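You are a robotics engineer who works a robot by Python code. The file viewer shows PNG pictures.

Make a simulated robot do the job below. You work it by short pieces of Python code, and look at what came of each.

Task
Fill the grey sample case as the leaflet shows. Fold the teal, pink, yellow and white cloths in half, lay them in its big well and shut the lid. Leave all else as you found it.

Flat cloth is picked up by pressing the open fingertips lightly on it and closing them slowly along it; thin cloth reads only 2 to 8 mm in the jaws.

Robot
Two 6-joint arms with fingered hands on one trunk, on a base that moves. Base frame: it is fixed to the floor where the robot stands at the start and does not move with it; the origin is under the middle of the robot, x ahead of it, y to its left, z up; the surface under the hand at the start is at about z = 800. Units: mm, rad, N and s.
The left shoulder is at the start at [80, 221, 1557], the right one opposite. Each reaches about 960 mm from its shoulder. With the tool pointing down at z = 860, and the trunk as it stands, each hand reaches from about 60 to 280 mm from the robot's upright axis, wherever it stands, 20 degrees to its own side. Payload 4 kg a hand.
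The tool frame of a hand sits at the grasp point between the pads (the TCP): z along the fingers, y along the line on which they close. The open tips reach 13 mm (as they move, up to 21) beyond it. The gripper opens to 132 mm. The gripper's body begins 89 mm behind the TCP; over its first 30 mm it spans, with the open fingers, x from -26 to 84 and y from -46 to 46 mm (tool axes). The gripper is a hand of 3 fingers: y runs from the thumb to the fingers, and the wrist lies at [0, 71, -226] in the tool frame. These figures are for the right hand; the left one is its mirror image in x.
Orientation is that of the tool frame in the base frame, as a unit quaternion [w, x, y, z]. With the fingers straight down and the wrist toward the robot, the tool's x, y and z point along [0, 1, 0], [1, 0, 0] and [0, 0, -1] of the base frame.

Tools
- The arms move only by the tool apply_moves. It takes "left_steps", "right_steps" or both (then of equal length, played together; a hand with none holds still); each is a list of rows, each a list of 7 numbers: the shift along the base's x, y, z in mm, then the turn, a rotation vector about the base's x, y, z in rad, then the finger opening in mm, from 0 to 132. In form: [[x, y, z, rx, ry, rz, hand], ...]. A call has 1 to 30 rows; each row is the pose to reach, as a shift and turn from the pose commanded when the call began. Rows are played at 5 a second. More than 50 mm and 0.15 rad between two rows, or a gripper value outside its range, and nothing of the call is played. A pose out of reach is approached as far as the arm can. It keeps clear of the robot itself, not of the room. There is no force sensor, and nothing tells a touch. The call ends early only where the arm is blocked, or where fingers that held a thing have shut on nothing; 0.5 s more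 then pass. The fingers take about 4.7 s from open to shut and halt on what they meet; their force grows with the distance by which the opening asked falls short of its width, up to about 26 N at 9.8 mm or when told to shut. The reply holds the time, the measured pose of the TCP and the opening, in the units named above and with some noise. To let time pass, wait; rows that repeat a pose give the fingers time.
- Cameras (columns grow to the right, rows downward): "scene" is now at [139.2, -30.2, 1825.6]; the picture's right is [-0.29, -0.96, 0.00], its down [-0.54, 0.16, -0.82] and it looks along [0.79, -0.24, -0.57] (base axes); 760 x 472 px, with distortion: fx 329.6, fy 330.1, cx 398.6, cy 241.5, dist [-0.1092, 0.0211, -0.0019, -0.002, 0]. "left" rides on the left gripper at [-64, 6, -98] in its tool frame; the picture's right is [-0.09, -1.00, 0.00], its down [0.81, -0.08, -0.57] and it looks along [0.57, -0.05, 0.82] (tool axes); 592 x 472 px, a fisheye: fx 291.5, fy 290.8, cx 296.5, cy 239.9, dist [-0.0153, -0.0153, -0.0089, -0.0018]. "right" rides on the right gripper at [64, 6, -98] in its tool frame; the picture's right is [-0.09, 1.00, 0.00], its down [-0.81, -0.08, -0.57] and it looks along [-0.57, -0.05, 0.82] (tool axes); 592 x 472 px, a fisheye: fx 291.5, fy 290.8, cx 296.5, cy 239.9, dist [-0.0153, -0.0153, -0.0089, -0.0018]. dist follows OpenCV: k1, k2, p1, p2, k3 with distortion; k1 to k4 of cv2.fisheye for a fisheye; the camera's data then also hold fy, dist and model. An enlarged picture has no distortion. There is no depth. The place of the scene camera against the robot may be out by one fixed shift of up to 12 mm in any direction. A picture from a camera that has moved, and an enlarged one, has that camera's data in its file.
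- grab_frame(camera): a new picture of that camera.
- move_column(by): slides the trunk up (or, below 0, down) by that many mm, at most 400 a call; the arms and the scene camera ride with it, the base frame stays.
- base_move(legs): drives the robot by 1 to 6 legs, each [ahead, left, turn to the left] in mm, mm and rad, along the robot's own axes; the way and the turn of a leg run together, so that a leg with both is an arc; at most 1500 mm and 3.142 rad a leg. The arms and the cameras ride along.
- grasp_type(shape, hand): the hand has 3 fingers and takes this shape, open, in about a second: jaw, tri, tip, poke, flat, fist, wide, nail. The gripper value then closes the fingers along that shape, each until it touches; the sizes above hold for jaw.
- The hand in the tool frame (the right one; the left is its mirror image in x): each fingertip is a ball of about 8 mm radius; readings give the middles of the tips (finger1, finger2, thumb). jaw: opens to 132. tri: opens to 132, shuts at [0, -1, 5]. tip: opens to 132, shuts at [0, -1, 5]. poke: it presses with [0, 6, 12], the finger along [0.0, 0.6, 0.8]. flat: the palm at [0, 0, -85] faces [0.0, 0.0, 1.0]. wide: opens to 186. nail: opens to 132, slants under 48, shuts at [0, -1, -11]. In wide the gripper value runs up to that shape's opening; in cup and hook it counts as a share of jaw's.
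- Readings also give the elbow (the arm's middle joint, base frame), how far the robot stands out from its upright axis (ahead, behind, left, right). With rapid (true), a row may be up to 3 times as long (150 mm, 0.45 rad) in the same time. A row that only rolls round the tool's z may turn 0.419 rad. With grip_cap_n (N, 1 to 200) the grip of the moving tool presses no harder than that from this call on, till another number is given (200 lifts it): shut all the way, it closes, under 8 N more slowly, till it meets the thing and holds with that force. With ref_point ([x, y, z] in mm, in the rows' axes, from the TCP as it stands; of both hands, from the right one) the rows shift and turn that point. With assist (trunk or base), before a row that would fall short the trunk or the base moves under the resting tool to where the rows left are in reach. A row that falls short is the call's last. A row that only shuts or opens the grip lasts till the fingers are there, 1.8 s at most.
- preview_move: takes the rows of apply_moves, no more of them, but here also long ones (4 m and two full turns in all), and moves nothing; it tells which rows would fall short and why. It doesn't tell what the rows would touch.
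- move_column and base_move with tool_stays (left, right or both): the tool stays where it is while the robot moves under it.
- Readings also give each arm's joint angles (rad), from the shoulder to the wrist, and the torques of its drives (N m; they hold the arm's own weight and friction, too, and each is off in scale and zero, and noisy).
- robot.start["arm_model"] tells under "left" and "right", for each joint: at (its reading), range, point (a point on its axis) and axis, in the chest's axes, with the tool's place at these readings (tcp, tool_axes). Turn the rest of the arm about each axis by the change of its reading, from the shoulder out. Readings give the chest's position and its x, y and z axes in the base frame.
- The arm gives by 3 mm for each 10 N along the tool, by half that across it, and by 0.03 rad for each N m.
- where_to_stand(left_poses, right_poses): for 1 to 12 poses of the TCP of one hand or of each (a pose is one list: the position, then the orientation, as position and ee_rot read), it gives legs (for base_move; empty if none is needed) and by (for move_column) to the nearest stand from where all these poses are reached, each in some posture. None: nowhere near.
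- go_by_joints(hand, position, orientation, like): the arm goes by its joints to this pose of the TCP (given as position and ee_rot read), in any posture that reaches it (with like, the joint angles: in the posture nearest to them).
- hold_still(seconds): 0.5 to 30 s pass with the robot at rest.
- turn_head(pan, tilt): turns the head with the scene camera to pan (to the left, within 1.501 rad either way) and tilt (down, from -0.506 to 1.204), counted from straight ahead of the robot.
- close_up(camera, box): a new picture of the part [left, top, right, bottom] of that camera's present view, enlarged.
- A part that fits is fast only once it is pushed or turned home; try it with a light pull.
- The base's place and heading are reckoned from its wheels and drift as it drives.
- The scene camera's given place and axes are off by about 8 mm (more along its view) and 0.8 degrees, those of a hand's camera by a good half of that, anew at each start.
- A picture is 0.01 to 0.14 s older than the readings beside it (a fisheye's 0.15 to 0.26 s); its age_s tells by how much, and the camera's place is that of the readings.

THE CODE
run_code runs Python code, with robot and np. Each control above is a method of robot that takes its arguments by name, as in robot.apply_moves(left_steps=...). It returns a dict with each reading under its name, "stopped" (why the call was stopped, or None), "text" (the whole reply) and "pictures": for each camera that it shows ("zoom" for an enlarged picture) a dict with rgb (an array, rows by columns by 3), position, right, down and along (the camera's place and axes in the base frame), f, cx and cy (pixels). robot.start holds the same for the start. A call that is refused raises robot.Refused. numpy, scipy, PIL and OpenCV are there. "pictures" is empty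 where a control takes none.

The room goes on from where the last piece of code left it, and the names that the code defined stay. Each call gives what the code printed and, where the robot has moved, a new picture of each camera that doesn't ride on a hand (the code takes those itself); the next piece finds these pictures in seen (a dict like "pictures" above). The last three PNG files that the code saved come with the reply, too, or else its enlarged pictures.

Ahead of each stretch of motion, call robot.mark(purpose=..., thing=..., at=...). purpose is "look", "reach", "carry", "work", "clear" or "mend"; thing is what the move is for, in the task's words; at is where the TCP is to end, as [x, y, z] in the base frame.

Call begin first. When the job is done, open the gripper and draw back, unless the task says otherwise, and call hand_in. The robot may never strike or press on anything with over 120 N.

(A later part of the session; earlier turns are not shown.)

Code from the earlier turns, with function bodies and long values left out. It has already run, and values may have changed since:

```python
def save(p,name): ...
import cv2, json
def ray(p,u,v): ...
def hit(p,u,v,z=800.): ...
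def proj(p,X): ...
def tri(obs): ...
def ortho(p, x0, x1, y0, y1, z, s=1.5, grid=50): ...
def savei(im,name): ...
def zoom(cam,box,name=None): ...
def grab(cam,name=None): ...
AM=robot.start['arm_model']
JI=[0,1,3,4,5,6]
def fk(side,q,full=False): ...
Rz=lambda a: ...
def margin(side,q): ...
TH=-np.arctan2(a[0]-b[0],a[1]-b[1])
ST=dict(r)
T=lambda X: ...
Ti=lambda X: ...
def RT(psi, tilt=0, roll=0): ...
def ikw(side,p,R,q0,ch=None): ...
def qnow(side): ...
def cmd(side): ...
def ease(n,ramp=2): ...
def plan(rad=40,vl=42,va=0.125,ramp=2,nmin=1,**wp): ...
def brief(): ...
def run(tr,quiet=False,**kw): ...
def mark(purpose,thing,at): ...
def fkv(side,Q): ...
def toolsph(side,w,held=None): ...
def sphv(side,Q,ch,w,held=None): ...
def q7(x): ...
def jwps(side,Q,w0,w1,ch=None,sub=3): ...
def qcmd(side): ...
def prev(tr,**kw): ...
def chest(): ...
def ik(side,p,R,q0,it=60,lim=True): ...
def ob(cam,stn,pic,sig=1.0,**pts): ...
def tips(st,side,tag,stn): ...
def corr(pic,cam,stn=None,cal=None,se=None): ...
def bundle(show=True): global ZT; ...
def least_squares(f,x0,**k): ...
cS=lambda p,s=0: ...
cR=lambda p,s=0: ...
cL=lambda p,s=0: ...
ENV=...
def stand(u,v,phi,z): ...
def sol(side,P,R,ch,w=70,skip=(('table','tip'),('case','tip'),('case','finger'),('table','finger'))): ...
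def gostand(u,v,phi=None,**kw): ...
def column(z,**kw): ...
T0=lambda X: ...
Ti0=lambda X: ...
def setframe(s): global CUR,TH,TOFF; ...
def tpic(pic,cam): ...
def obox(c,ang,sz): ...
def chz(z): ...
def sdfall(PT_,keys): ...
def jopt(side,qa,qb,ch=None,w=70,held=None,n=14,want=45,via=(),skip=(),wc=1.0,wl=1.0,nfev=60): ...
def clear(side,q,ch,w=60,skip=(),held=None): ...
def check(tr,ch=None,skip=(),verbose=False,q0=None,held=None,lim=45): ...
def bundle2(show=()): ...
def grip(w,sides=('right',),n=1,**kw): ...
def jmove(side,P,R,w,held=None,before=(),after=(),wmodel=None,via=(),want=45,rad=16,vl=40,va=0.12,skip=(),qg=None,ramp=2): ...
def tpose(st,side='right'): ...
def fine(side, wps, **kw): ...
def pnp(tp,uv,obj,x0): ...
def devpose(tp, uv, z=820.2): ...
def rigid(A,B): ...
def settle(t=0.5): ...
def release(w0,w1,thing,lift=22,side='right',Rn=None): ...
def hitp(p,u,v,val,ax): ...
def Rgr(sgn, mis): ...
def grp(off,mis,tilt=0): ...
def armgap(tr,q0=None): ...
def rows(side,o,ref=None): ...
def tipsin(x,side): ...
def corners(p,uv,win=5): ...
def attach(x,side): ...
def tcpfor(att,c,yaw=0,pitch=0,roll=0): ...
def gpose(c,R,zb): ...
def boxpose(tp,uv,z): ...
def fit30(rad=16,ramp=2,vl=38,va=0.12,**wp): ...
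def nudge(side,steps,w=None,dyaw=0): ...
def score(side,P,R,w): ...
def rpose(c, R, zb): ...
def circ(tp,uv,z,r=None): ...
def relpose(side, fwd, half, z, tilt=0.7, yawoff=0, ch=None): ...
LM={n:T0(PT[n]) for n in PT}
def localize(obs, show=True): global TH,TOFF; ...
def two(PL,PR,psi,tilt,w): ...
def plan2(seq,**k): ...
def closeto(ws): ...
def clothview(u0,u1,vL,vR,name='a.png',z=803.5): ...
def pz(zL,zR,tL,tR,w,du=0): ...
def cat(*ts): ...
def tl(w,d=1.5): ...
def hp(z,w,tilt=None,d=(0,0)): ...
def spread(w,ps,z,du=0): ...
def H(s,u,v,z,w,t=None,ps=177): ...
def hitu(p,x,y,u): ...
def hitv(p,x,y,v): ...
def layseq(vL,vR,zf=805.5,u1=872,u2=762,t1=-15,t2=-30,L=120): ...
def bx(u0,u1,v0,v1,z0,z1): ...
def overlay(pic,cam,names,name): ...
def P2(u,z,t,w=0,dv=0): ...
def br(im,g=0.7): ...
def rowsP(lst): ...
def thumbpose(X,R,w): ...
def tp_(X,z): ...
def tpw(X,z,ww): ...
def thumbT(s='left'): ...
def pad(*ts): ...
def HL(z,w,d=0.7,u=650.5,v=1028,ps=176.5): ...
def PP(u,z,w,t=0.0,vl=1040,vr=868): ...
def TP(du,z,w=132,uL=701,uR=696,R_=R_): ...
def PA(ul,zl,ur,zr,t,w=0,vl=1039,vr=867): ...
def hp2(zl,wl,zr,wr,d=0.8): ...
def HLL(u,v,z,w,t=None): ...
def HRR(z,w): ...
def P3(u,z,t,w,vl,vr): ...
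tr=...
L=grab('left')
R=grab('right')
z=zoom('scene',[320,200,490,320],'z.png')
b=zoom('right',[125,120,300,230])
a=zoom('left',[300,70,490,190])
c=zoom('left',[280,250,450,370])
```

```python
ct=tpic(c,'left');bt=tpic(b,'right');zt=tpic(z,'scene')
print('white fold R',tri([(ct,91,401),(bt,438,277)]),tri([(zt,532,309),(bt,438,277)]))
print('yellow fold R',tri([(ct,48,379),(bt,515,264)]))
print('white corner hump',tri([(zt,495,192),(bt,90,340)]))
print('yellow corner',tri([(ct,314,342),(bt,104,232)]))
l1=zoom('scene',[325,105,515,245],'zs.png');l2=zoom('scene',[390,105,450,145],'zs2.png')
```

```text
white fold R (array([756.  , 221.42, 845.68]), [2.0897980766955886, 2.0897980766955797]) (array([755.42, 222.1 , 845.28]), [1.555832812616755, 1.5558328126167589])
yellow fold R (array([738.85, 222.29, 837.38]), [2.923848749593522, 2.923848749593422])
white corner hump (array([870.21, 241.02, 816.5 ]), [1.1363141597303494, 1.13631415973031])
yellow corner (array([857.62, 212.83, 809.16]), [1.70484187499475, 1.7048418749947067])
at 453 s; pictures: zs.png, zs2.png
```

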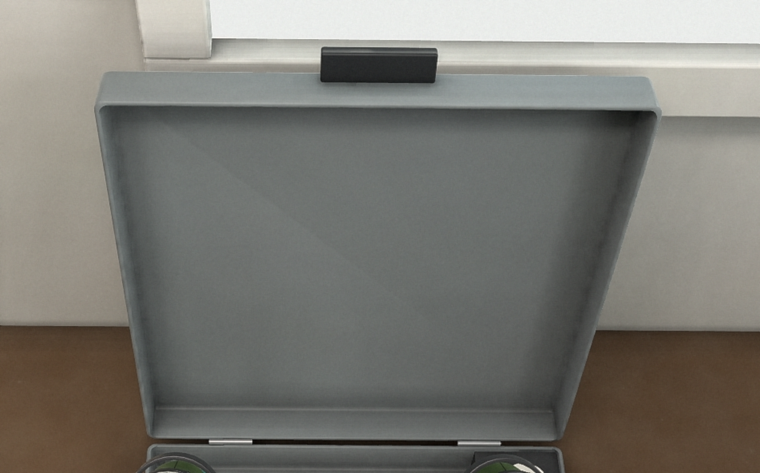

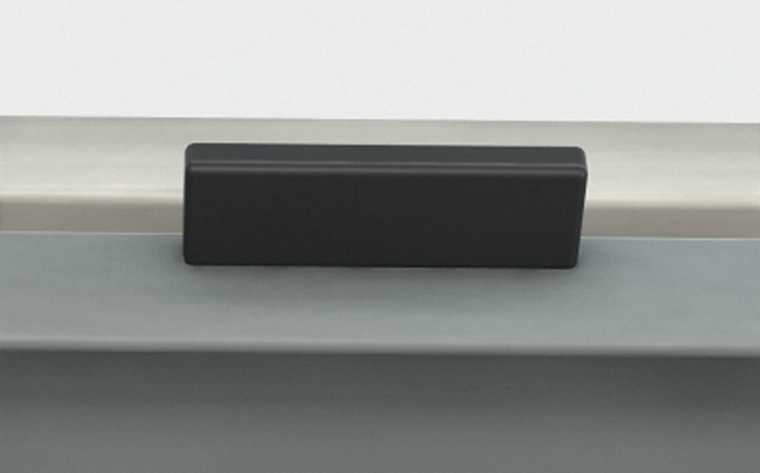

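```python
t1=tpic(l1,'scene');t2=tpic(l2,'scene')
print('hinges',[hitv(t1,*p,v).round(1) for p,v in ()],[hit(t1,*p,841).round(1) for p in ((209,441),(252,442),(458,443.5),(501,444))])
print('rim TL/TR',hitv(t1,96,107,503).round(1),hitv(t1,661,112,108).round(1))
def onR(tp,x,y,Rr,H=(904,841)):
    o,d=ray(tp,x,y);ts=np.linspace(300,1500,12001);P=o+ts[:,None]*d/np.linalg.norm(d)
    r=np.hypot(P[:,0]-H[0],P[:,2]-H[1]);i=np.where(np.diff(np.sign(r-Rr))!=0)[0];return [P[k].round(1) for k in i]
print('rim by radius',onR(t1,96,107,363)[0],onR(t1,661,112,363)[0],onR(t2,380,351,363)[0])
hg=zoom('left',[440,90,592,260]);savei(br(hg['rgb']),'h1.png');hr=zoom('right',[0,50,140,240]);savei(br(hr['rgb']),'h2.png')
save(L,'l.png')
```

```text
hinges [] [array([904.5, 444.7, 841. ]), array([903.7, 404.2, 841. ]), array([903.4, 210. , 841. ]), array([903.1, 169.4, 841. ])]
rim TL/TR [ 967.1  503.  1183.5] [ 966.1  108.  1183.9]
rim by radius [ 946.7  498.1 1201.5] [ 946.   116.5 1201.6] [ 949.   308.1 1201.2]
at 453 s; pictures: h1.png, h2.png, l.png
```

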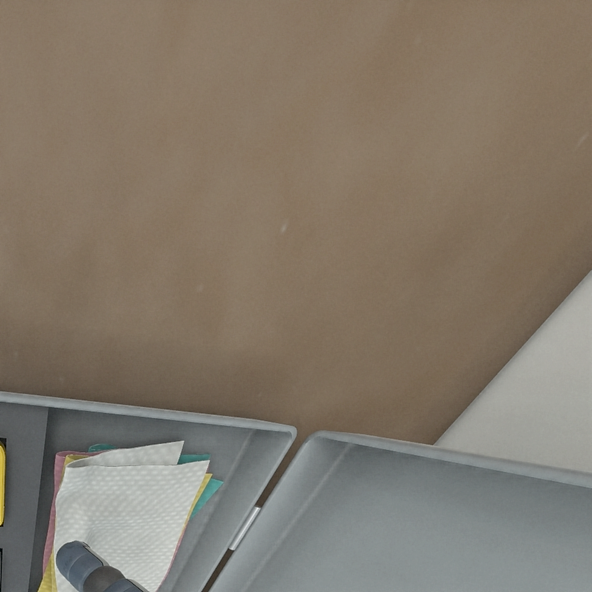

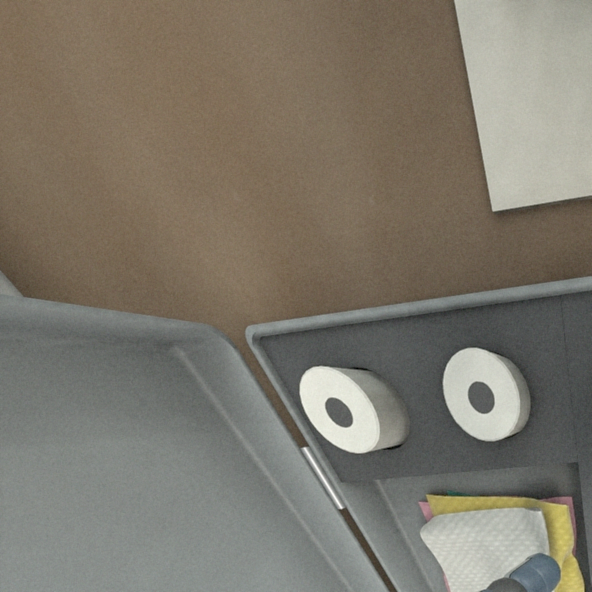

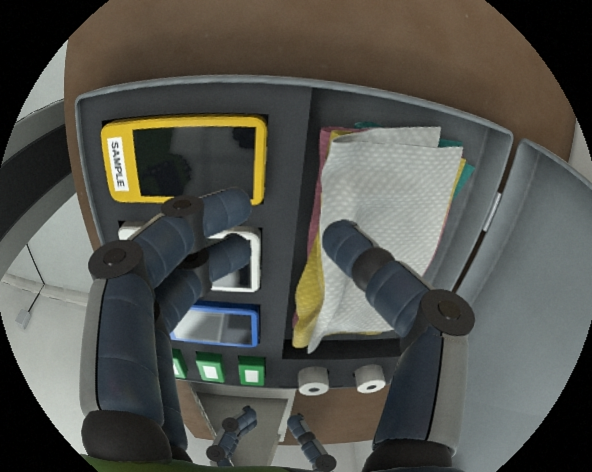

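```python
ps=grab('scene','s.png')
tp=tpic(ps,'scene')
print(tp['position'],tp['along'])
for n in ['latL','latR','lidTL']: print(n,proj(tp,LM[n]))
x,y=np.ravel(proj(tp,[986,305,1215]))[:2]
print(x,y)
z1=zoom('scene',[max(0,x-60),max(0,y-35),x+60,y+40],'z1.png')
z2=zoom('scene',[max(0,x-150),max(0,y-30),x+150,y+160],'z2.png')
print(ST['chest position'], qnow('left'), qnow('right'))
print(AM['right']['range'], JI)
```

```text
[ 371.22  359.86 1708.52] [ 0.51 -0.01 -0.86]
latL [[404.23 116.67]]
latR [[439.19 117.01]]
lidTL [[336.21 134.63]]
421.4299274452274 118.80877341483468
[371.7, 270.7, 1469.6] [-0.44 -0.14  0.    2.01 -0.31 -1.2  -2.7 ] [-0.27 -0.2   0.    2.06 -0.2  -1.16 -2.86]
[[-1.8675, 1.8675], [-1.15192, 2.16421], [0.0, 0.0], [0.03491, 2.56563], [-2.86234, 2.86234], [-2.00713, 2.00713], [-3.00197, 3.00197]] [0, 1, 3, 4, 5, 6]
at 453 s; pictures: s.png, z1.png, z2.png
```

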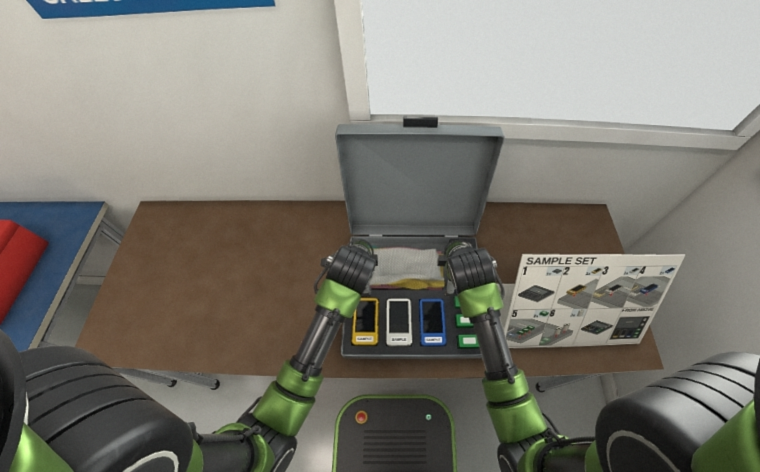

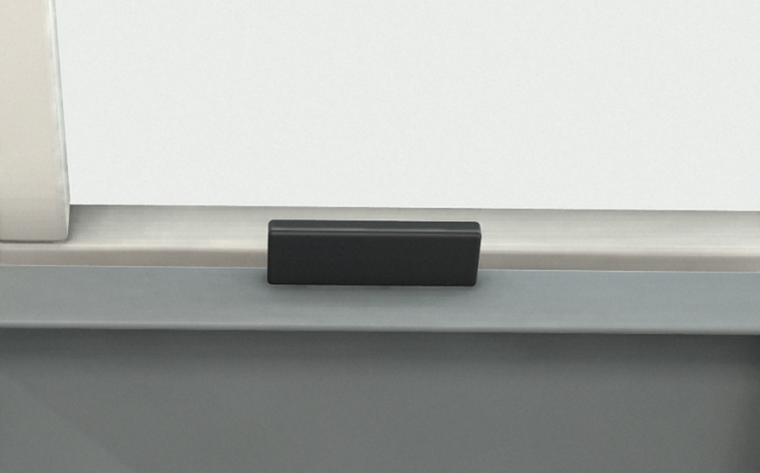

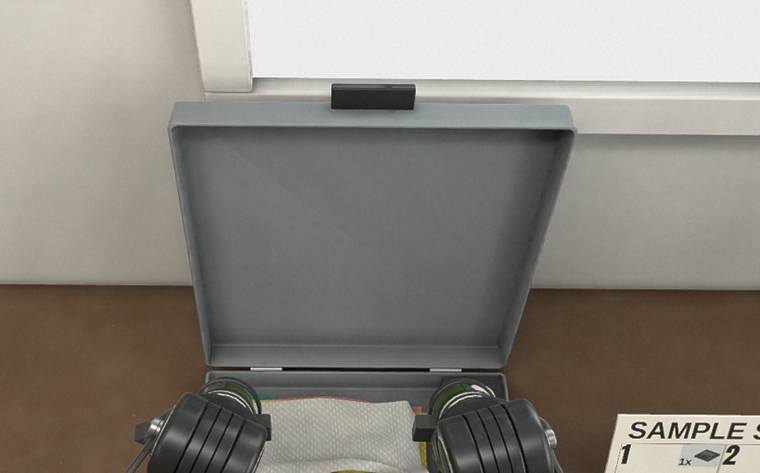

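```python
HG=np.array([904.,841.])
def lidpt(th,a,b,v=306.):
    t=np.radians(th);p=HG+a*np.array([-np.cos(t),np.sin(t)])+b*np.array([np.sin(t),np.cos(t)])
    return np.array([p[0],v,p[1]])
def arcposes(psi,d0,d1,th0=97,a=378,b=31,n=13,v=306):
    out=[]
    for th in np.linspace(th0,0,n):
        d=d1+(d0-d1)*th/th0;t=90-th+d
        out.append((lidpt(th,a,b,v),RT(psi,t if psi==0 else -t),th,t))
    return out
SK=('lid','lidL','lidR','lidT')
def trunkgap(side,q,ch):
    P,r,N,p,R=sphv(side,np.array([q]),ch,20,None);cp,C=ch;L=(P[0]-cp)@C
    m=np.array([n not in('upper',) for n in N]);d=np.hypot(L[:,0]+8,L[:,1])-r
    d[~m]=999;i=d.argmin();return int(d[i]),N[i],int(L[i,2])
res=[]
for psi,d0,d1 in((180,10,-15),(0,28,-15)):
  for ub in(140,170,200,230,260):
    for vb in(363,450,530,600):
      for z in(1470,):
        ch=stand(ub,vb,0.4,z);A=arcposes(psi,d0,d1)
        s=sol('right',A[0][0],A[0][1],ch,20,SK)
        if s is None: print(psi,ub,vb,z,'no start');continue
        q=s[0];mm=9;em=0;cl=(999,);tg=(999,);q0=q.copy();dq=0
        for P,R,th,t in A:
            q1,e=ikw('right',Ti(P),R,q,ch);dq=max(dq,np.abs(q1-q).max());q=q1;em=max(em,e);mm=min(mm,margin('right',q))
            c=[c for c in clear('right',q,ch,20,SK) if c[1] not in('cnear','crimN')][0];cl=min(cl,c);tg=min(tg,trunkgap('right',q,ch))
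        print(psi,ub,vb,z,'e %.3f m %.2f dq %.2f'%(em,mm,dq),cl,tg,q0[JI],q[JI])
print(ST['text'][:1800])
```

```text
180 140 363 1470 e 0.000 m 0.08 dq 0.52 (30, 'table', 'finger') (95, 'wrist', -606) [-0.23  1.16  0.75 -0.18 -1.18 -2.9 ] [-1.2  -0.3   1.22 -2.13 -1.56 -0.84]
180 140 450 1470 no start
180 140 530 1470 no start
180 140 600 1470 no start
180 170 363 1470 e 0.000 m 0.08 dq 0.42 (30, 'table', 'finger') (67, 'wrist', -606) [-0.24  1.04  1.   -0.18 -1.31 -2.91] [-1.36 -0.31  1.23 -2.03 -1.68 -0.9 ]
180 170 450 1470 no start
180 170 530 1470 no start
180 170 600 1470 no start
180 200 363 1470 e 0.000 m 0.08 dq 0.38 (30, 'table', 'finger') (41, 'wrist', -606) [-0.26  0.95  1.19 -0.18 -1.41 -2.92] [-1.54 -0.32  1.24 -1.93 -1.81 -0.95]
180 200 450 1470 no start
180 200 530 1470 no start
180 200 600 1470 no start
180 230 363 1470 e 0.000 m 0.06 dq 0.37 (30, 'table', 'finger') (17, 'wrist', -606) [-0.27  0.87  1.34 -0.19 -1.49 -2.92] [-1.72 -0.32  1.23 -1.84 -1.95 -1.  ]
180 230 450 1470 no start
180 230 530 1470 no start
180 230 600 1470 no start
180 260 363 1470 e 0.070 m 0.00 dq 0.37 (22, 'table', 'finger') (0, 'wrist', -606) [-0.28  0.8   1.49 -0.2  -1.56 -2.92] [-1.87 -0.3   1.22 -1.75 -2.01 -1.04]
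180 260 450 1470 no start
180 260 530 1470 no start
180 260 600 1470 no start
0 140 363 1470 no start
0 140 450 1470 no start
0 140 530 1470 no start
0 140 600 1470 no start
0 170 363 1470 no start
0 170 450 1470 no start
0 170 530 1470 no start
0 170 600 1470 no start
0 200 363 1470 no start
0 200 450 1470 no start
0 200 530 1470 no start
0 200 600 1470 no start
0 230 363 1470 no start
0 230 450 1470 no start
0 230 530 1470 no start
0 230 600 1470 no start
0 260 363 1470 no start
0 260 450 1470 no start
0 260 530 1470 no start
0 260 600 1470 no start
clock: 452.8
left_position: [824.7, 200.6, 935.2]
left_ee_rot: [0.011, -0.577, 0.816, -0.016]
left_width: 29.2
left_shape: jaw
left_fingertips: [[-12.7, 22.6, 5.6], [12.3, 22.7, 5.9], [0.2, -24.4, 3.6]]
left_joint angles: [-0.442, -0.14, 0.0, 2.012, -0.309, -1.201, -2.697]
left_joint torques: [-0.62, 10.95, 2.05, 8.51, -0.3, 0.76, -0.14]
left_elbow: [507.0, 464.0, 1093.0]
right_position: [751.5, -9.3, 935.1]
right_ee_rot: [0.012, -0.58, 0.814, -0.016]
right_width: 30.2
right_shape: jaw
right_fingertips: [[12.5, 22.7, 5.8], [-11.9, 23.3, 5.2], [-0.5, -23.8, 3.0]]
right_joint angles: [-0.271, -0.195, 0.0, 2.063, -0.197, -1.155, -2.859]
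right_joint torques: [-0.47, 5.37, 0.82, 9.2, -0.25, 0.31, -0.53]
right_elbow: [337.0, 39.0, 1095.0]
trunk travel left (down, up): [-722.0, 118.0]
robot x, y, heading: [369.7, 274.0, -0.33]
stands out: [520.0, 290.0, 320.0, 310.0]
chest position: [371.7, 270.7, 1469.6]
chest axes: [[0.9447, -0.3279, -0.0014], [0.3279, 0.9447, 0.0001], [0.0012, -0.0006, 1.0]]
head pan, tilt: [0.002, 1.052]
at 453 s; pictures: none, as the robot has not moved
```

```python
def emul(tr,ch):
    cp,C=chest();cp2,C2=ch;M=C@C2.T
    return {s:[(cp+M@(p-cp2),M@R,w) for p,R,w in o] for s,o in tr.items()}
def testst(ub,vb,phi,z=1470,d0=10,d1=-15,pv=True):
    ch=stand(ub,vb,phi,z);A=arcposes(180,d0,d1,n=17)
    s=sol('right',A[0][0],A[0][1],ch,20,SK)
    if s is None: print(ub,vb,phi,'no start');return
    q=s[0];mm=9;em=0;tg=(999,);q0=q.copy();dq=0
    for P,R,th,t in A:
        q1,e=ikw('right',Ti(P),R,q,ch);dq=max(dq,np.abs(q1-q).max());q=q1;em=max(em,e);mm=min(mm,margin('right',q));tg=min(tg,trunkgap('right',q,ch))
    print(ub,vb,phi,z,'shoulder',T(ch[0]+ch[1]@np.array([74,-221,0])).round(0),'e %.3f m %.2f dq %.2f'%(em,mm,dq),tg,q0[JI],q[JI])
    if pv:
        o=emul({'right':[(Ti(P),R,20.) for P,R,th,t in A]},ch)['right']
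        p0,R0=cmd('right');pre=[(p0+np.array([0,0,150.]),R0,30.),(p0*0.6+o[0][0]*0.4+np.array([0,0,200.]),R0,30.)]
        print('   ',robot.preview_move(right_steps=rows('right',pre+o))['text'][:600])
for a in[(140,363,0.4),(120,363,0.4),(170,363,0.4),(100,340,15),(80,330,20),(110,330,20),(60,300,30)]: testst(*a)
```

```text
140 363 0.4 1470 shoulder [ 224.  141. 1468.] e 0.000 m 0.08 dq 0.42 (95, 'wrist', -606) [-0.23  1.16  0.75 -0.18 -1.18 -2.9 ] [-1.2  -0.29  1.22 -2.13 -1.56 -0.84]
    every row is in reach
right fingertips at the last pose, as now bent (base frame): [[708.0, 80.0, 847.0], [716.0, 103.0, 847.0], [722.0, 88.0, 893.0]]
120 363 0.4 1470 shoulder [ 204.  141. 1468.] e 0.000 m 0.09 dq 0.57 (114, 'wrist', -606) [-0.23  1.29  0.47 -0.18 -1.04 -2.88] [-1.09 -0.28  1.2  -2.19 -1.49 -0.8 ]
    every row is in reach
right fingertips at the last pose, as now bent (base frame): [[727.0, 74.0, 847.0], [735.0, 96.0, 847.0], [741.0, 81.0, 893.0]]
170 363 0.4 1470 shoulder [ 254.  141. 1468.] e 0.000 m 0.08 dq 0.33 (67, 'wrist', -606) [-0.24  1.04  1.   -0.18 -1.31 -2.91] [-1.36 -0.31  1.23 -2.03 -1.68 -0.9 ]
    every row is in reach
right fingertips at the last pose, as now bent (base frame): [[679.0, 90.0, 847.0], [687.0, 113.0, 847.0], [694.0, 98.0, 893.0]]
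100 340 15 1470 shoulder [ 237.  146. 1468.] e 0.000 m 0.07 dq 0.37 (128, 'wrist', -606) [ 0.02  1.1   0.88 -0.17 -1.25 -2.91] [-1.   -0.32  1.23 -2.09 -1.61 -0.86]
    right hand would fall short: row 2, 3 (row 2: joint 6 at its end (1 is at the shoulder); short by 160.0 mm and 0.0 rad; another posture of the arm reaches the last pose; with assist the robot looks for a place from which the rows are in reach)
right fingertips at the last pose, as now bent (base frame): [[694.0, -2.0, 847.0], [707.0, 17.0, 847.0], [710.0, 1.0, 893.0]]
80 330 20 1470 shoulder [ 233.  149. 1468.] e 0.000 m 0.07 dq 0.38 (146, 'wrist', -606) [ 0.12  1.11  0.85 -0.17 -1.24 -2.91] [-0.89 -0.32  1.23 -2.11 -1.59 -0.85]
    right hand would fall short: row 2, 3 (row 2: joint 6 at its end (1 is at the shoulder); short by 177.0 mm and 0.017 rad; another posture of the arm reaches the last pose; with assist the robot looks for a place from which the rows are in reach)
right fingertips at the last pose, as now bent (base frame): [[690.0, -35.0, 847.0], [705.0, -16.0, 847.0], [707.0, -32.0, 893.0]]
110 330 20 1470 shoulder [ 263.  149. 1468.] e 0.000 m 0.07 dq 0.31 (116, 'wrist', -606) [ 0.11  1.    1.07 -0.17 -1.35 -2.92] [-1.07 -0.34  1.25 -2.01 -1.72 -0.91]
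    right hand would fall short: row 2, 3 (row 2: joint 6 at its end (1 is at the shoulder); short by 170.0 mm and 0.0 rad; another posture of the arm reaches the last pose; with assist the robot looks for a place from which the rows are in reach)
right fingertips at the last pose, as now bent (base frame): [[667.0, -16.0, 847.0], [682.0, 3.0, 847.0], [683.0, -14.0, 893.0]]
60 300 30 1470 shoulder [ 242.  148. 1468.] e 0.000 m 0.07 dq 0.35 (156, 'elbow', -371) [ 0.29  1.07  0.93 -0.17 -1.27 -2.92] [-0.77 -0.33  1.24 -2.08 -1.63 -0.87]
    right hand would fall short: row 2, 3 (row 2: joint 6 at its end (1 is at the shoulder); short by 205.0 mm and 0.0 rad; another posture of the arm reaches the last pose; with assist the robot looks for a place from which the rows are in reach)
right fingertips at the last pose, as now bent (base frame): [[668.0, -81.0, 847.0], [686.0, -66.0, 847.0], [684.0, -82.0, 893.0]]
at 453 s; pictures: scene
```

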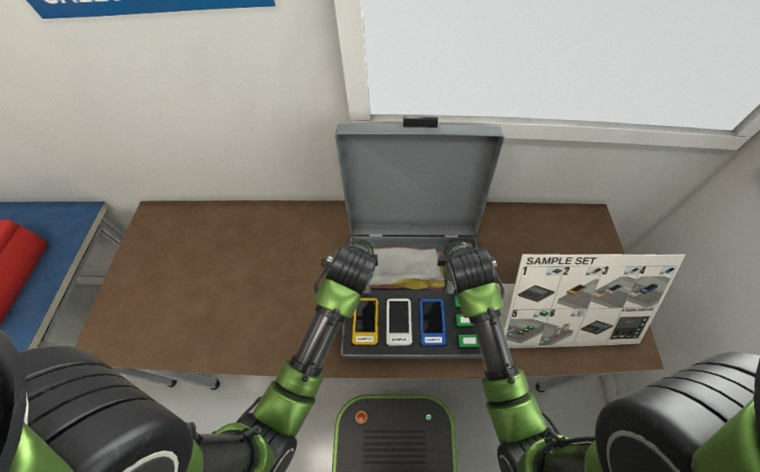

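```python
mark('reach','lid of the grey sample case',Ti([985,306,1212]))
res=gostand(145,360)
ps=grab('scene','s.png')
tp=tpic(ps,'scene')
names=['d1FL','d1BL','d2FL','d3FR','d3BR','wellFR','LTL','LBR','tabBR','lidTL','latL','latR']
for n in names: print(n,np.ravel(proj(tp,LM[n])).round(1))
```

```text
leg [-115.74   -2.39] 0
left T [597.9 441.  934.9] w 29.2 q [-0.44 -0.14  2.01 -0.31 -1.2  -2.7 ] cmd err 
right T [598.  218.7 934.7] w 30.2 q [-0.27 -0.19  2.06 -0.2  -1.16 -2.86] cmd err 
chest [ 147.4  357.9 1469.6] robot [255.3, 304.8, -0.334] clock 454.9 stopped None
d1FL [353.1 303.4]
d1BL [356.4 261.8]
d2FL [385.5 303.6]
d3FR [442.6 303.8]
d3BR [439.6 262.3]
wellFR [450.3 254.4]
LTL [512.1 212. ]
LBR [627.2 305. ]
tabBR [595.7 179. ]
lidTL [339.8 102.1]
latL [402.3  85.8]
latR [434.4  86.1]
at 455 s; pictures: scene, s.png
```

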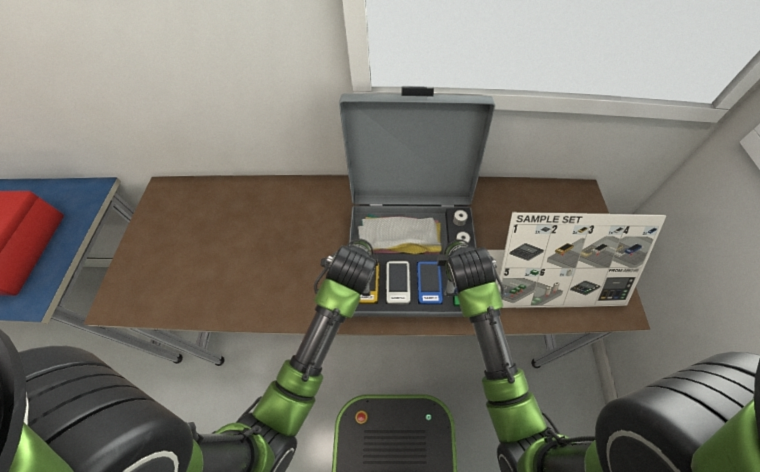

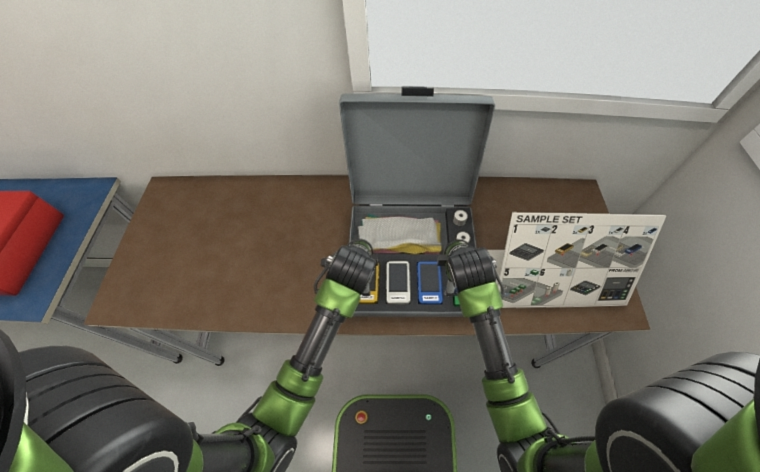

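```python
zA=zoom('scene',[325,70,510,185]);zB=zoom('scene',[335,180,520,325]);zC=zoom('scene',[495,165,680,335])
def ovl(pic,cam,pts,name,f=1,fn=None):
    im=pic['rgb'].copy()
    if fn: im=fn(im)
    if f!=1: im=cv2.resize(im,None,fx=f,fy=f,interpolation=cv2.INTER_CUBIC)
    im=np.ascontiguousarray(im);tp=tpic(pic,cam)
    for n in pts:
        x,y=np.ravel(proj(tp,LM[n] if isinstance(n,str) else np.array(n,float)))[:2]*f+(f-1)/2
        if abs(x)<5000 and abs(y)<5000: cv2.circle(im,(int(round(x)),int(round(y))),3,(255,0,0),1)
    savei(im,name)
ovl(zA,'scene',names,'a.png',2);ovl(zB,'scene',names+['d2FR','d2BL','d2BR','d3FL','d3BL','h1','h2'],'b.png',2);ovl(zC,'scene',names+['LTR','LBL'],'c.png',2)
print(zA['rgb'].shape,zB['rgb'].shape,zC['rgb'].shape)
```

```text
(473, 760, 3) (473, 760, 3) (473, 760, 3)
at 455 s; pictures: a.png, b.png, c.png
```

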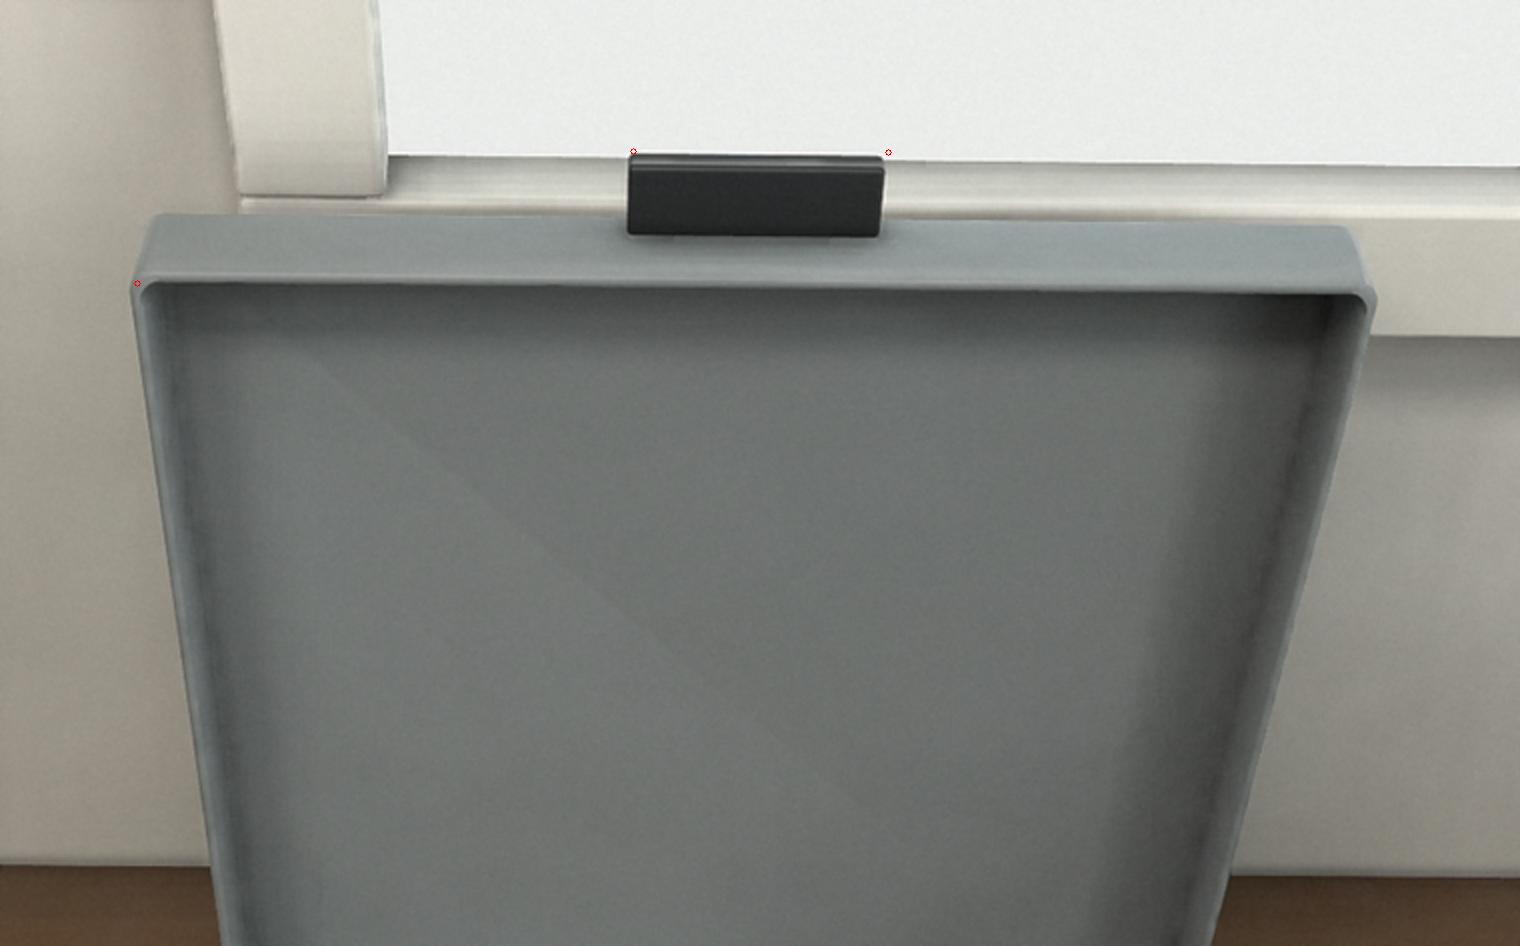

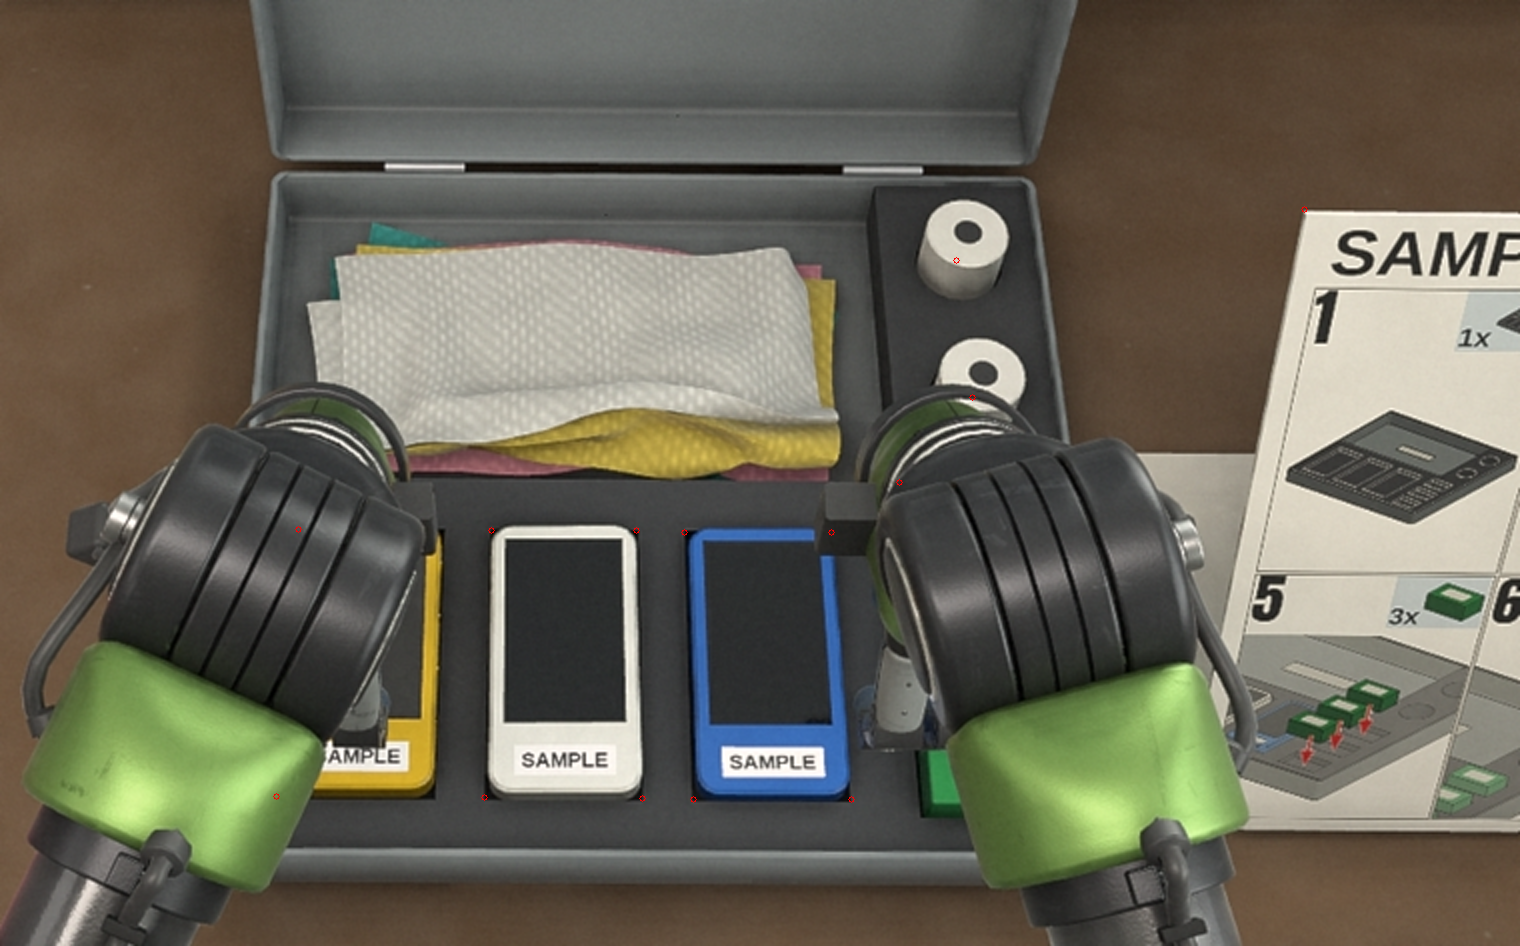

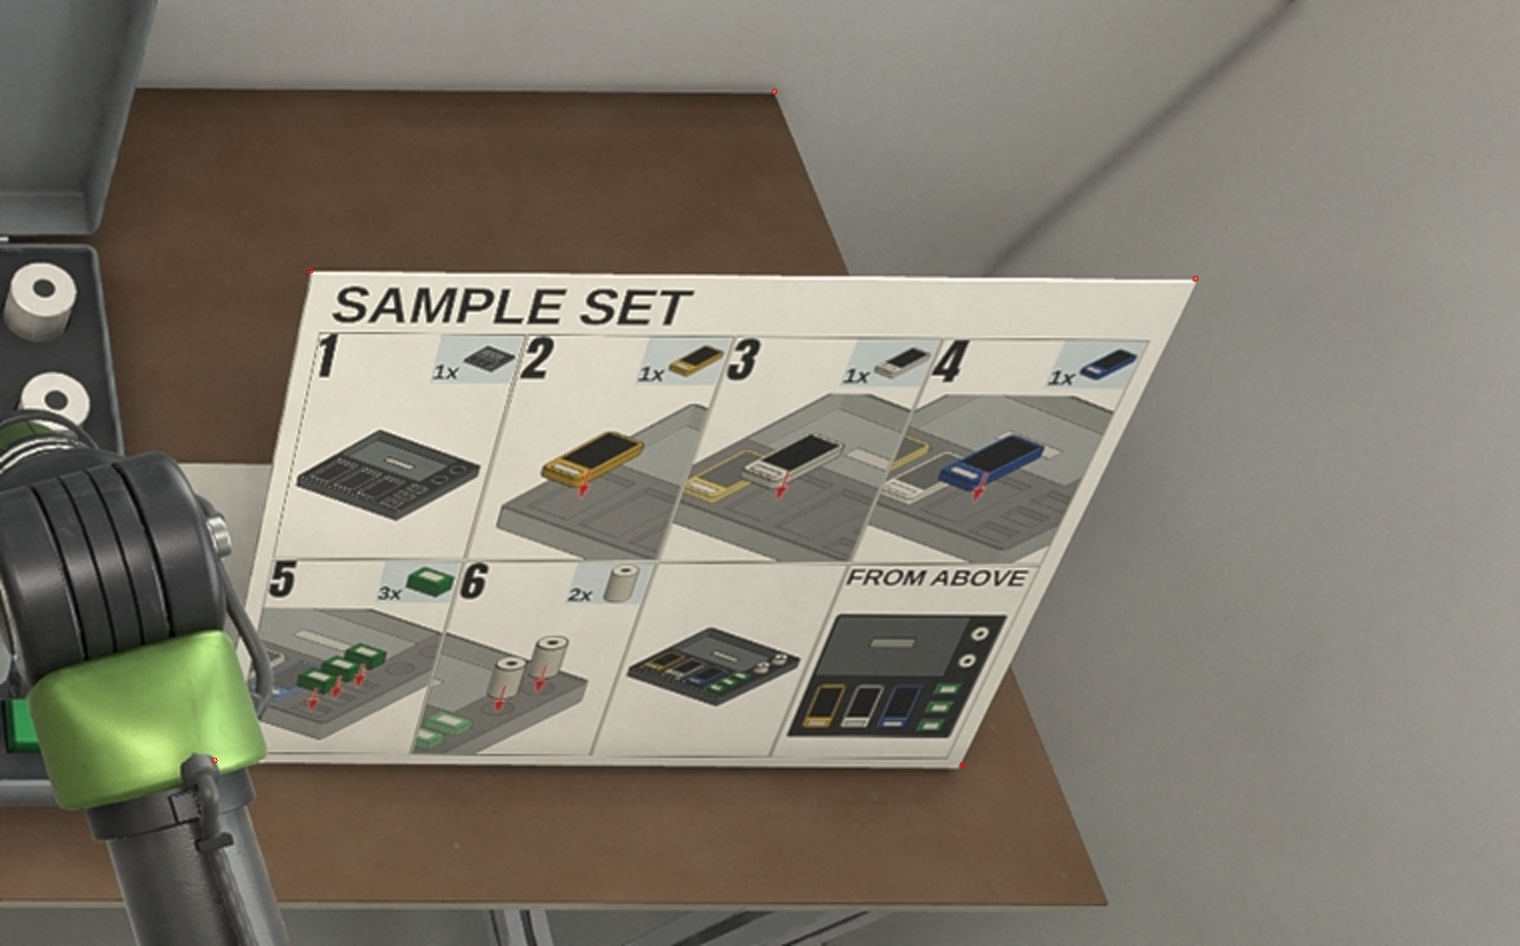

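```python
tB=tpic(zB,'scene');tA=tpic(zA,'scene')
h=lambda x:(x-0.5)/2
for z in(840,843):
    print(z,'hinge',hit(tB,h(425),h(167),z).round(1),hit(tB,h(883),h(170),z).round(1),'back rim',hit(tB,h(650),h(174),z).round(1),'front rim in/out',hit(tB,h(650),h(851),z).round(1),hit(tB,h(650),h(860),z).round(1))
print('front foot',hit(tB,h(650),h(884),803).round(1))
# lid features on the plane a=const
def hita(tp,x,y,a,th=97):
    t=np.radians(th);n=np.array([-np.cos(t),0,np.sin(t)]);nb=np.array([np.sin(t),0,np.cos(t)]);o=tp['position'];d=hit(tp,x,y,0)-o;H=np.array([HG[0],0,HG[1]])
    s=(a-(o-H)@n)/(d@n);X=o+s*d;return X.round(1),round((X-H)@nb,1)
def hitb(tp,x,y,b,th=97):
    t=np.radians(th);n=np.array([-np.cos(t),0,np.sin(t)]);nb=np.array([np.sin(t),0,np.cos(t)]);o=tp['position'];d=hit(tp,x,y,0)-o;H=np.array([HG[0],0,HG[1]])
    s=(b-(o-H)@nb)/(d@nb);X=o+s*d;return X.round(1),round((X-H)@n,1)
for nm,(x,y) in dict(rimtop=(750,281),back=(750,220),tabfoot=(750,236),tfL=(627,234),tfR=(880,237)).items(): print(nm,hita(tA,h(x),h(y),363))
print('lid rim low',hitb(tB,h(650),h(161),0))
b0=hita(tA,h(750),h(236),363)[1];print('tab top front',hitb(tA,h(750),h(167),b0))
a1=hitb(tA,h(750),h(167),b0)[1];print('tab top back',hita(tA,h(750),h(155),a1))
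print('corners',hitv(tA,h(131),h(283),503).round(1),hitv(tA,h(1377),h(294),108).round(1))
# left rest by joints
for j1,j2,j4 in((0.25,-0.2,2.1),(0.4,-0.2,2.1)):
    q=qnow('left').copy();q[0]=j1;q[1]=j2;q[3]=j4;cp,C=chest();p,R=fk('left',q)[:2];print(T(cp+C@p).round(0),(Rz(-TH)@C@R).round(2).tolist())
```

```text
840 hinge [905.  423.7 840. ] [904.7 188.8 840. ] back rim [901.3 308.4 840. ] front rim in/out [544.3 315.2 840. ] [540.3 315.3 840. ]
843 hinge [902.7 423.5 843. ] [902.5 189.4 843. ] back rim [899.1 308.6 843. ] front rim in/out [543.3 315.3 843. ] [539.3 315.4 843. ]
front foot [541.6 313.7 803. ]
rimtop (array([ 950.4,  307.8, 1201. ]), np.float64(2.2))
back (array([ 986.7,  306.5, 1196.6]), np.float64(38.7))
tabfoot (array([ 977. ,  306.9, 1197.8]), np.float64(28.9))
tfL (array([ 977.6,  345.7, 1197.7]), np.float64(29.6))
tfR (array([ 977. ,  265.8, 1197.8]), np.float64(29.0))
lid rim low (array([904.7, 308.7, 846.5]), np.float64(5.6))
tab top front (array([ 979.6,  308.1, 1219.7]), np.float64(385.1))
tab top back (array([ 986.9,  307.8, 1218.8]), np.float64(36.2))
corners [ 969.  503. 1185.] [ 964.4  108.  1187.8]
[583. 705. 948.] [[0.63, -0.77, 0.06], [-0.77, -0.63, 0.03], [0.01, -0.06, -1.0]]
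[560. 757. 948.] [[0.74, -0.67, 0.05], [-0.67, -0.74, 0.04], [0.01, -0.06, -1.0]]
at 455 s; pictures: none, as the robot has not moved
```

```python
ENV['tab']=(lidpt(97,374,33),np.array([[np.sin(np.radians(97)),0,-np.cos(np.radians(97))],[0,1,0],[np.cos(np.radians(97)),0,np.sin(np.radians(97))]]),np.array([4,40,11.]))
PRE=np.array([983,307,1250.])
wr=[(Ti([680,262,1080]),RT(180,-20),36),(Ti([830,300,1250]),RT(180,-24),44),(Ti([920,307,1272]),RT(180,-12),46),(Ti([975,307,1266]),RT(180,-4),46),(Ti(PRE),RT(180,-3),46)]
wl=[(Ti([590,560,965]),RT(195,-4),30),(Ti([545,715,975]),RT(219,-5),30)]
trR=plan(right=wr,rad=70,ramp=3);trL=plan(left=wl,rad=60,ramp=3,nmin=14)
tr=pad(trR,trL)
check(tr,lim=70);print(armgap(tr));prev(tr)
```

```text
right 17 rows; ikerr 0.000 margin 0.07 maxdq 0.28 q [-0.25  1.22  0.75 -0.18 -1.24 -2.9 ] {'lid': (48, 'tip', 16), 'lidT': (34, 'tip', 16), 'tab': (28, 'tip', 16), 'sill': (68, 'tip', 16), 'wall': (28, 'finger', 16)}
left 17 rows; ikerr 0.000 margin 0.22 maxdq 0.08 q [ 0.31 -0.29  2.25 -0.28 -1.23 -2.78] {}
arm gap (97, 0, 'wrist', 'wrist')
None
every row is in reach
left fingertips at the last pose, as now bent (base frame): [[728.0, 515.0, 968.0], [737.0, 493.0, 967.0], [776.0, 520.0, 973.0]]
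right fingertips at the last pose, as now bent (base frame): [[1007.0, -21.0, 1244.0], [1015.0, 1.0, 1244.0], [1055.0, -25.0, 1248.0]]
at 455 s; pictures: scene
```

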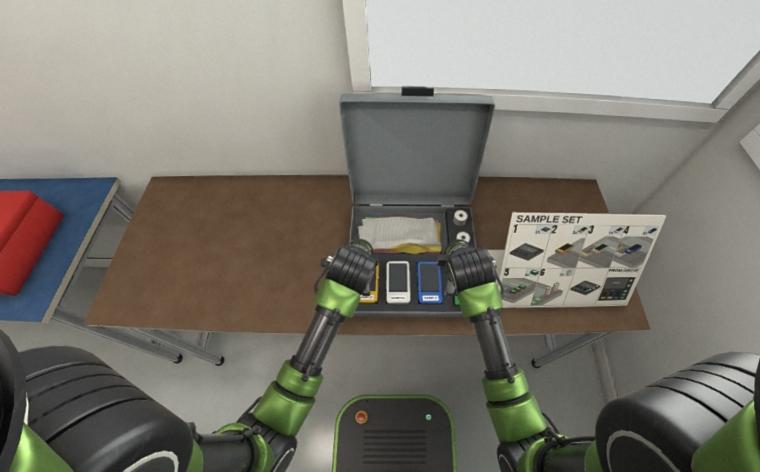

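```python
t1=tpic(z1,'scene')
def tri2(a,b):
    L=[]
    for tp,x,y in(a,b):
        o=tp['position'];d=hit(tp,x,y,0)-o;L.append((o[[0,2]],d[[0,2]]))
    s=np.linalg.solve(np.c_[L[0][1],-L[1][1]],L[1][0]-L[0][0]);return (L[0][0]+s[0]*L[0][1]).round(1)
print('pane foot',tri2((t1,250,206),(tA,h(610),h(157))),'sill edge',tri2((t1,250,247),(tA,h(610),h(202))),'tab top back',tri2((t1,375,220.5),(tA,h(750),h(155))),'tab foot',tri2((t1,375,285.5),(tA,h(750),h(236))),'rim',tri2((t1,375,325),(tA,h(750),h(281))))
print(hit(tA,h(610),h(157),1172),hit(tA,h(610),h(202),1172))
```

```text
pane foot [1054.3 1172.6] sill edge [1025.3 1175.8] tab top back [ 992.3 1215.2] tab foot [ 977.9 1197.1] rim [ 958.3 1195.3]
[1055.14  350.7  1172.  ] [1030.77  350.71 1172.  ]
at 455 s; pictures: none, as the robot has not moved
```

```python
ENV['pane']=bx(1053,1100,-632,480,1170,2200)
PRE=np.array([972,307,1250.])
wr=[(Ti([680,262,1080]),RT(180,-20),34),(Ti([825,300,1245]),RT(180,-24),38),(Ti([915,307,1270]),RT(180,-14),40),(Ti([958,307,1263]),RT(180,-9),40),(Ti(PRE),RT(180,-7),40)]
trR=plan(right=wr,rad=60,ramp=3);trL=plan(left=wl,rad=60,ramp=3,nmin=14)
tr=pad(trR,trL)
check(tr,lim=70)
mark('reach','lid of the grey sample case (its tab)',Ti(PRE))
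res=run(tr)
pr=grab('right');ps=grab('scene','s.png')
tabpts=[lidpt(97,a,b,v) for a in(363,385) for b in(29,36.5) for v in(266,346)]
ovl(pr,'right',tabpts+[lidpt(97,363,b,v) for b in(0,38) for v in(200,400,503)],'r.png',2,br)
```

```text
right 16 rows; ikerr 0.000 margin 0.07 maxdq 0.24 q [-0.25  1.1   0.97 -0.2  -1.28 -2.91] {'lid': (48, 'tip', 15), 'lidT': (33, 'tip', 15), 'tab': (24, 'tip', 15), 'wall': (44, 'finger', 15), 'pane': (29, 'finger', 15)}
left 16 rows; ikerr 0.000 margin 0.22 maxdq 0.08 q [ 0.31 -0.29  2.25 -0.28 -1.23 -2.78] {}
left T [544.8 714.7 975.3] w 29.2 q [ 0.31 -0.29  2.25 -0.28 -1.23 -2.77] cmd err [-0.2 -0.3  0.3]
right T [ 971.7  307.4 1249.8] w 39.6 q [-0.26  1.1   0.99 -0.2  -1.28 -2.91] cmd err [-0.3  0.4 -0.2]
chest [ 148.1  358.9 1469.6] robot [255.2, 304.8, -0.334] clock 459.4 stopped None
at 459 s; pictures: scene, s.png, r.png
```

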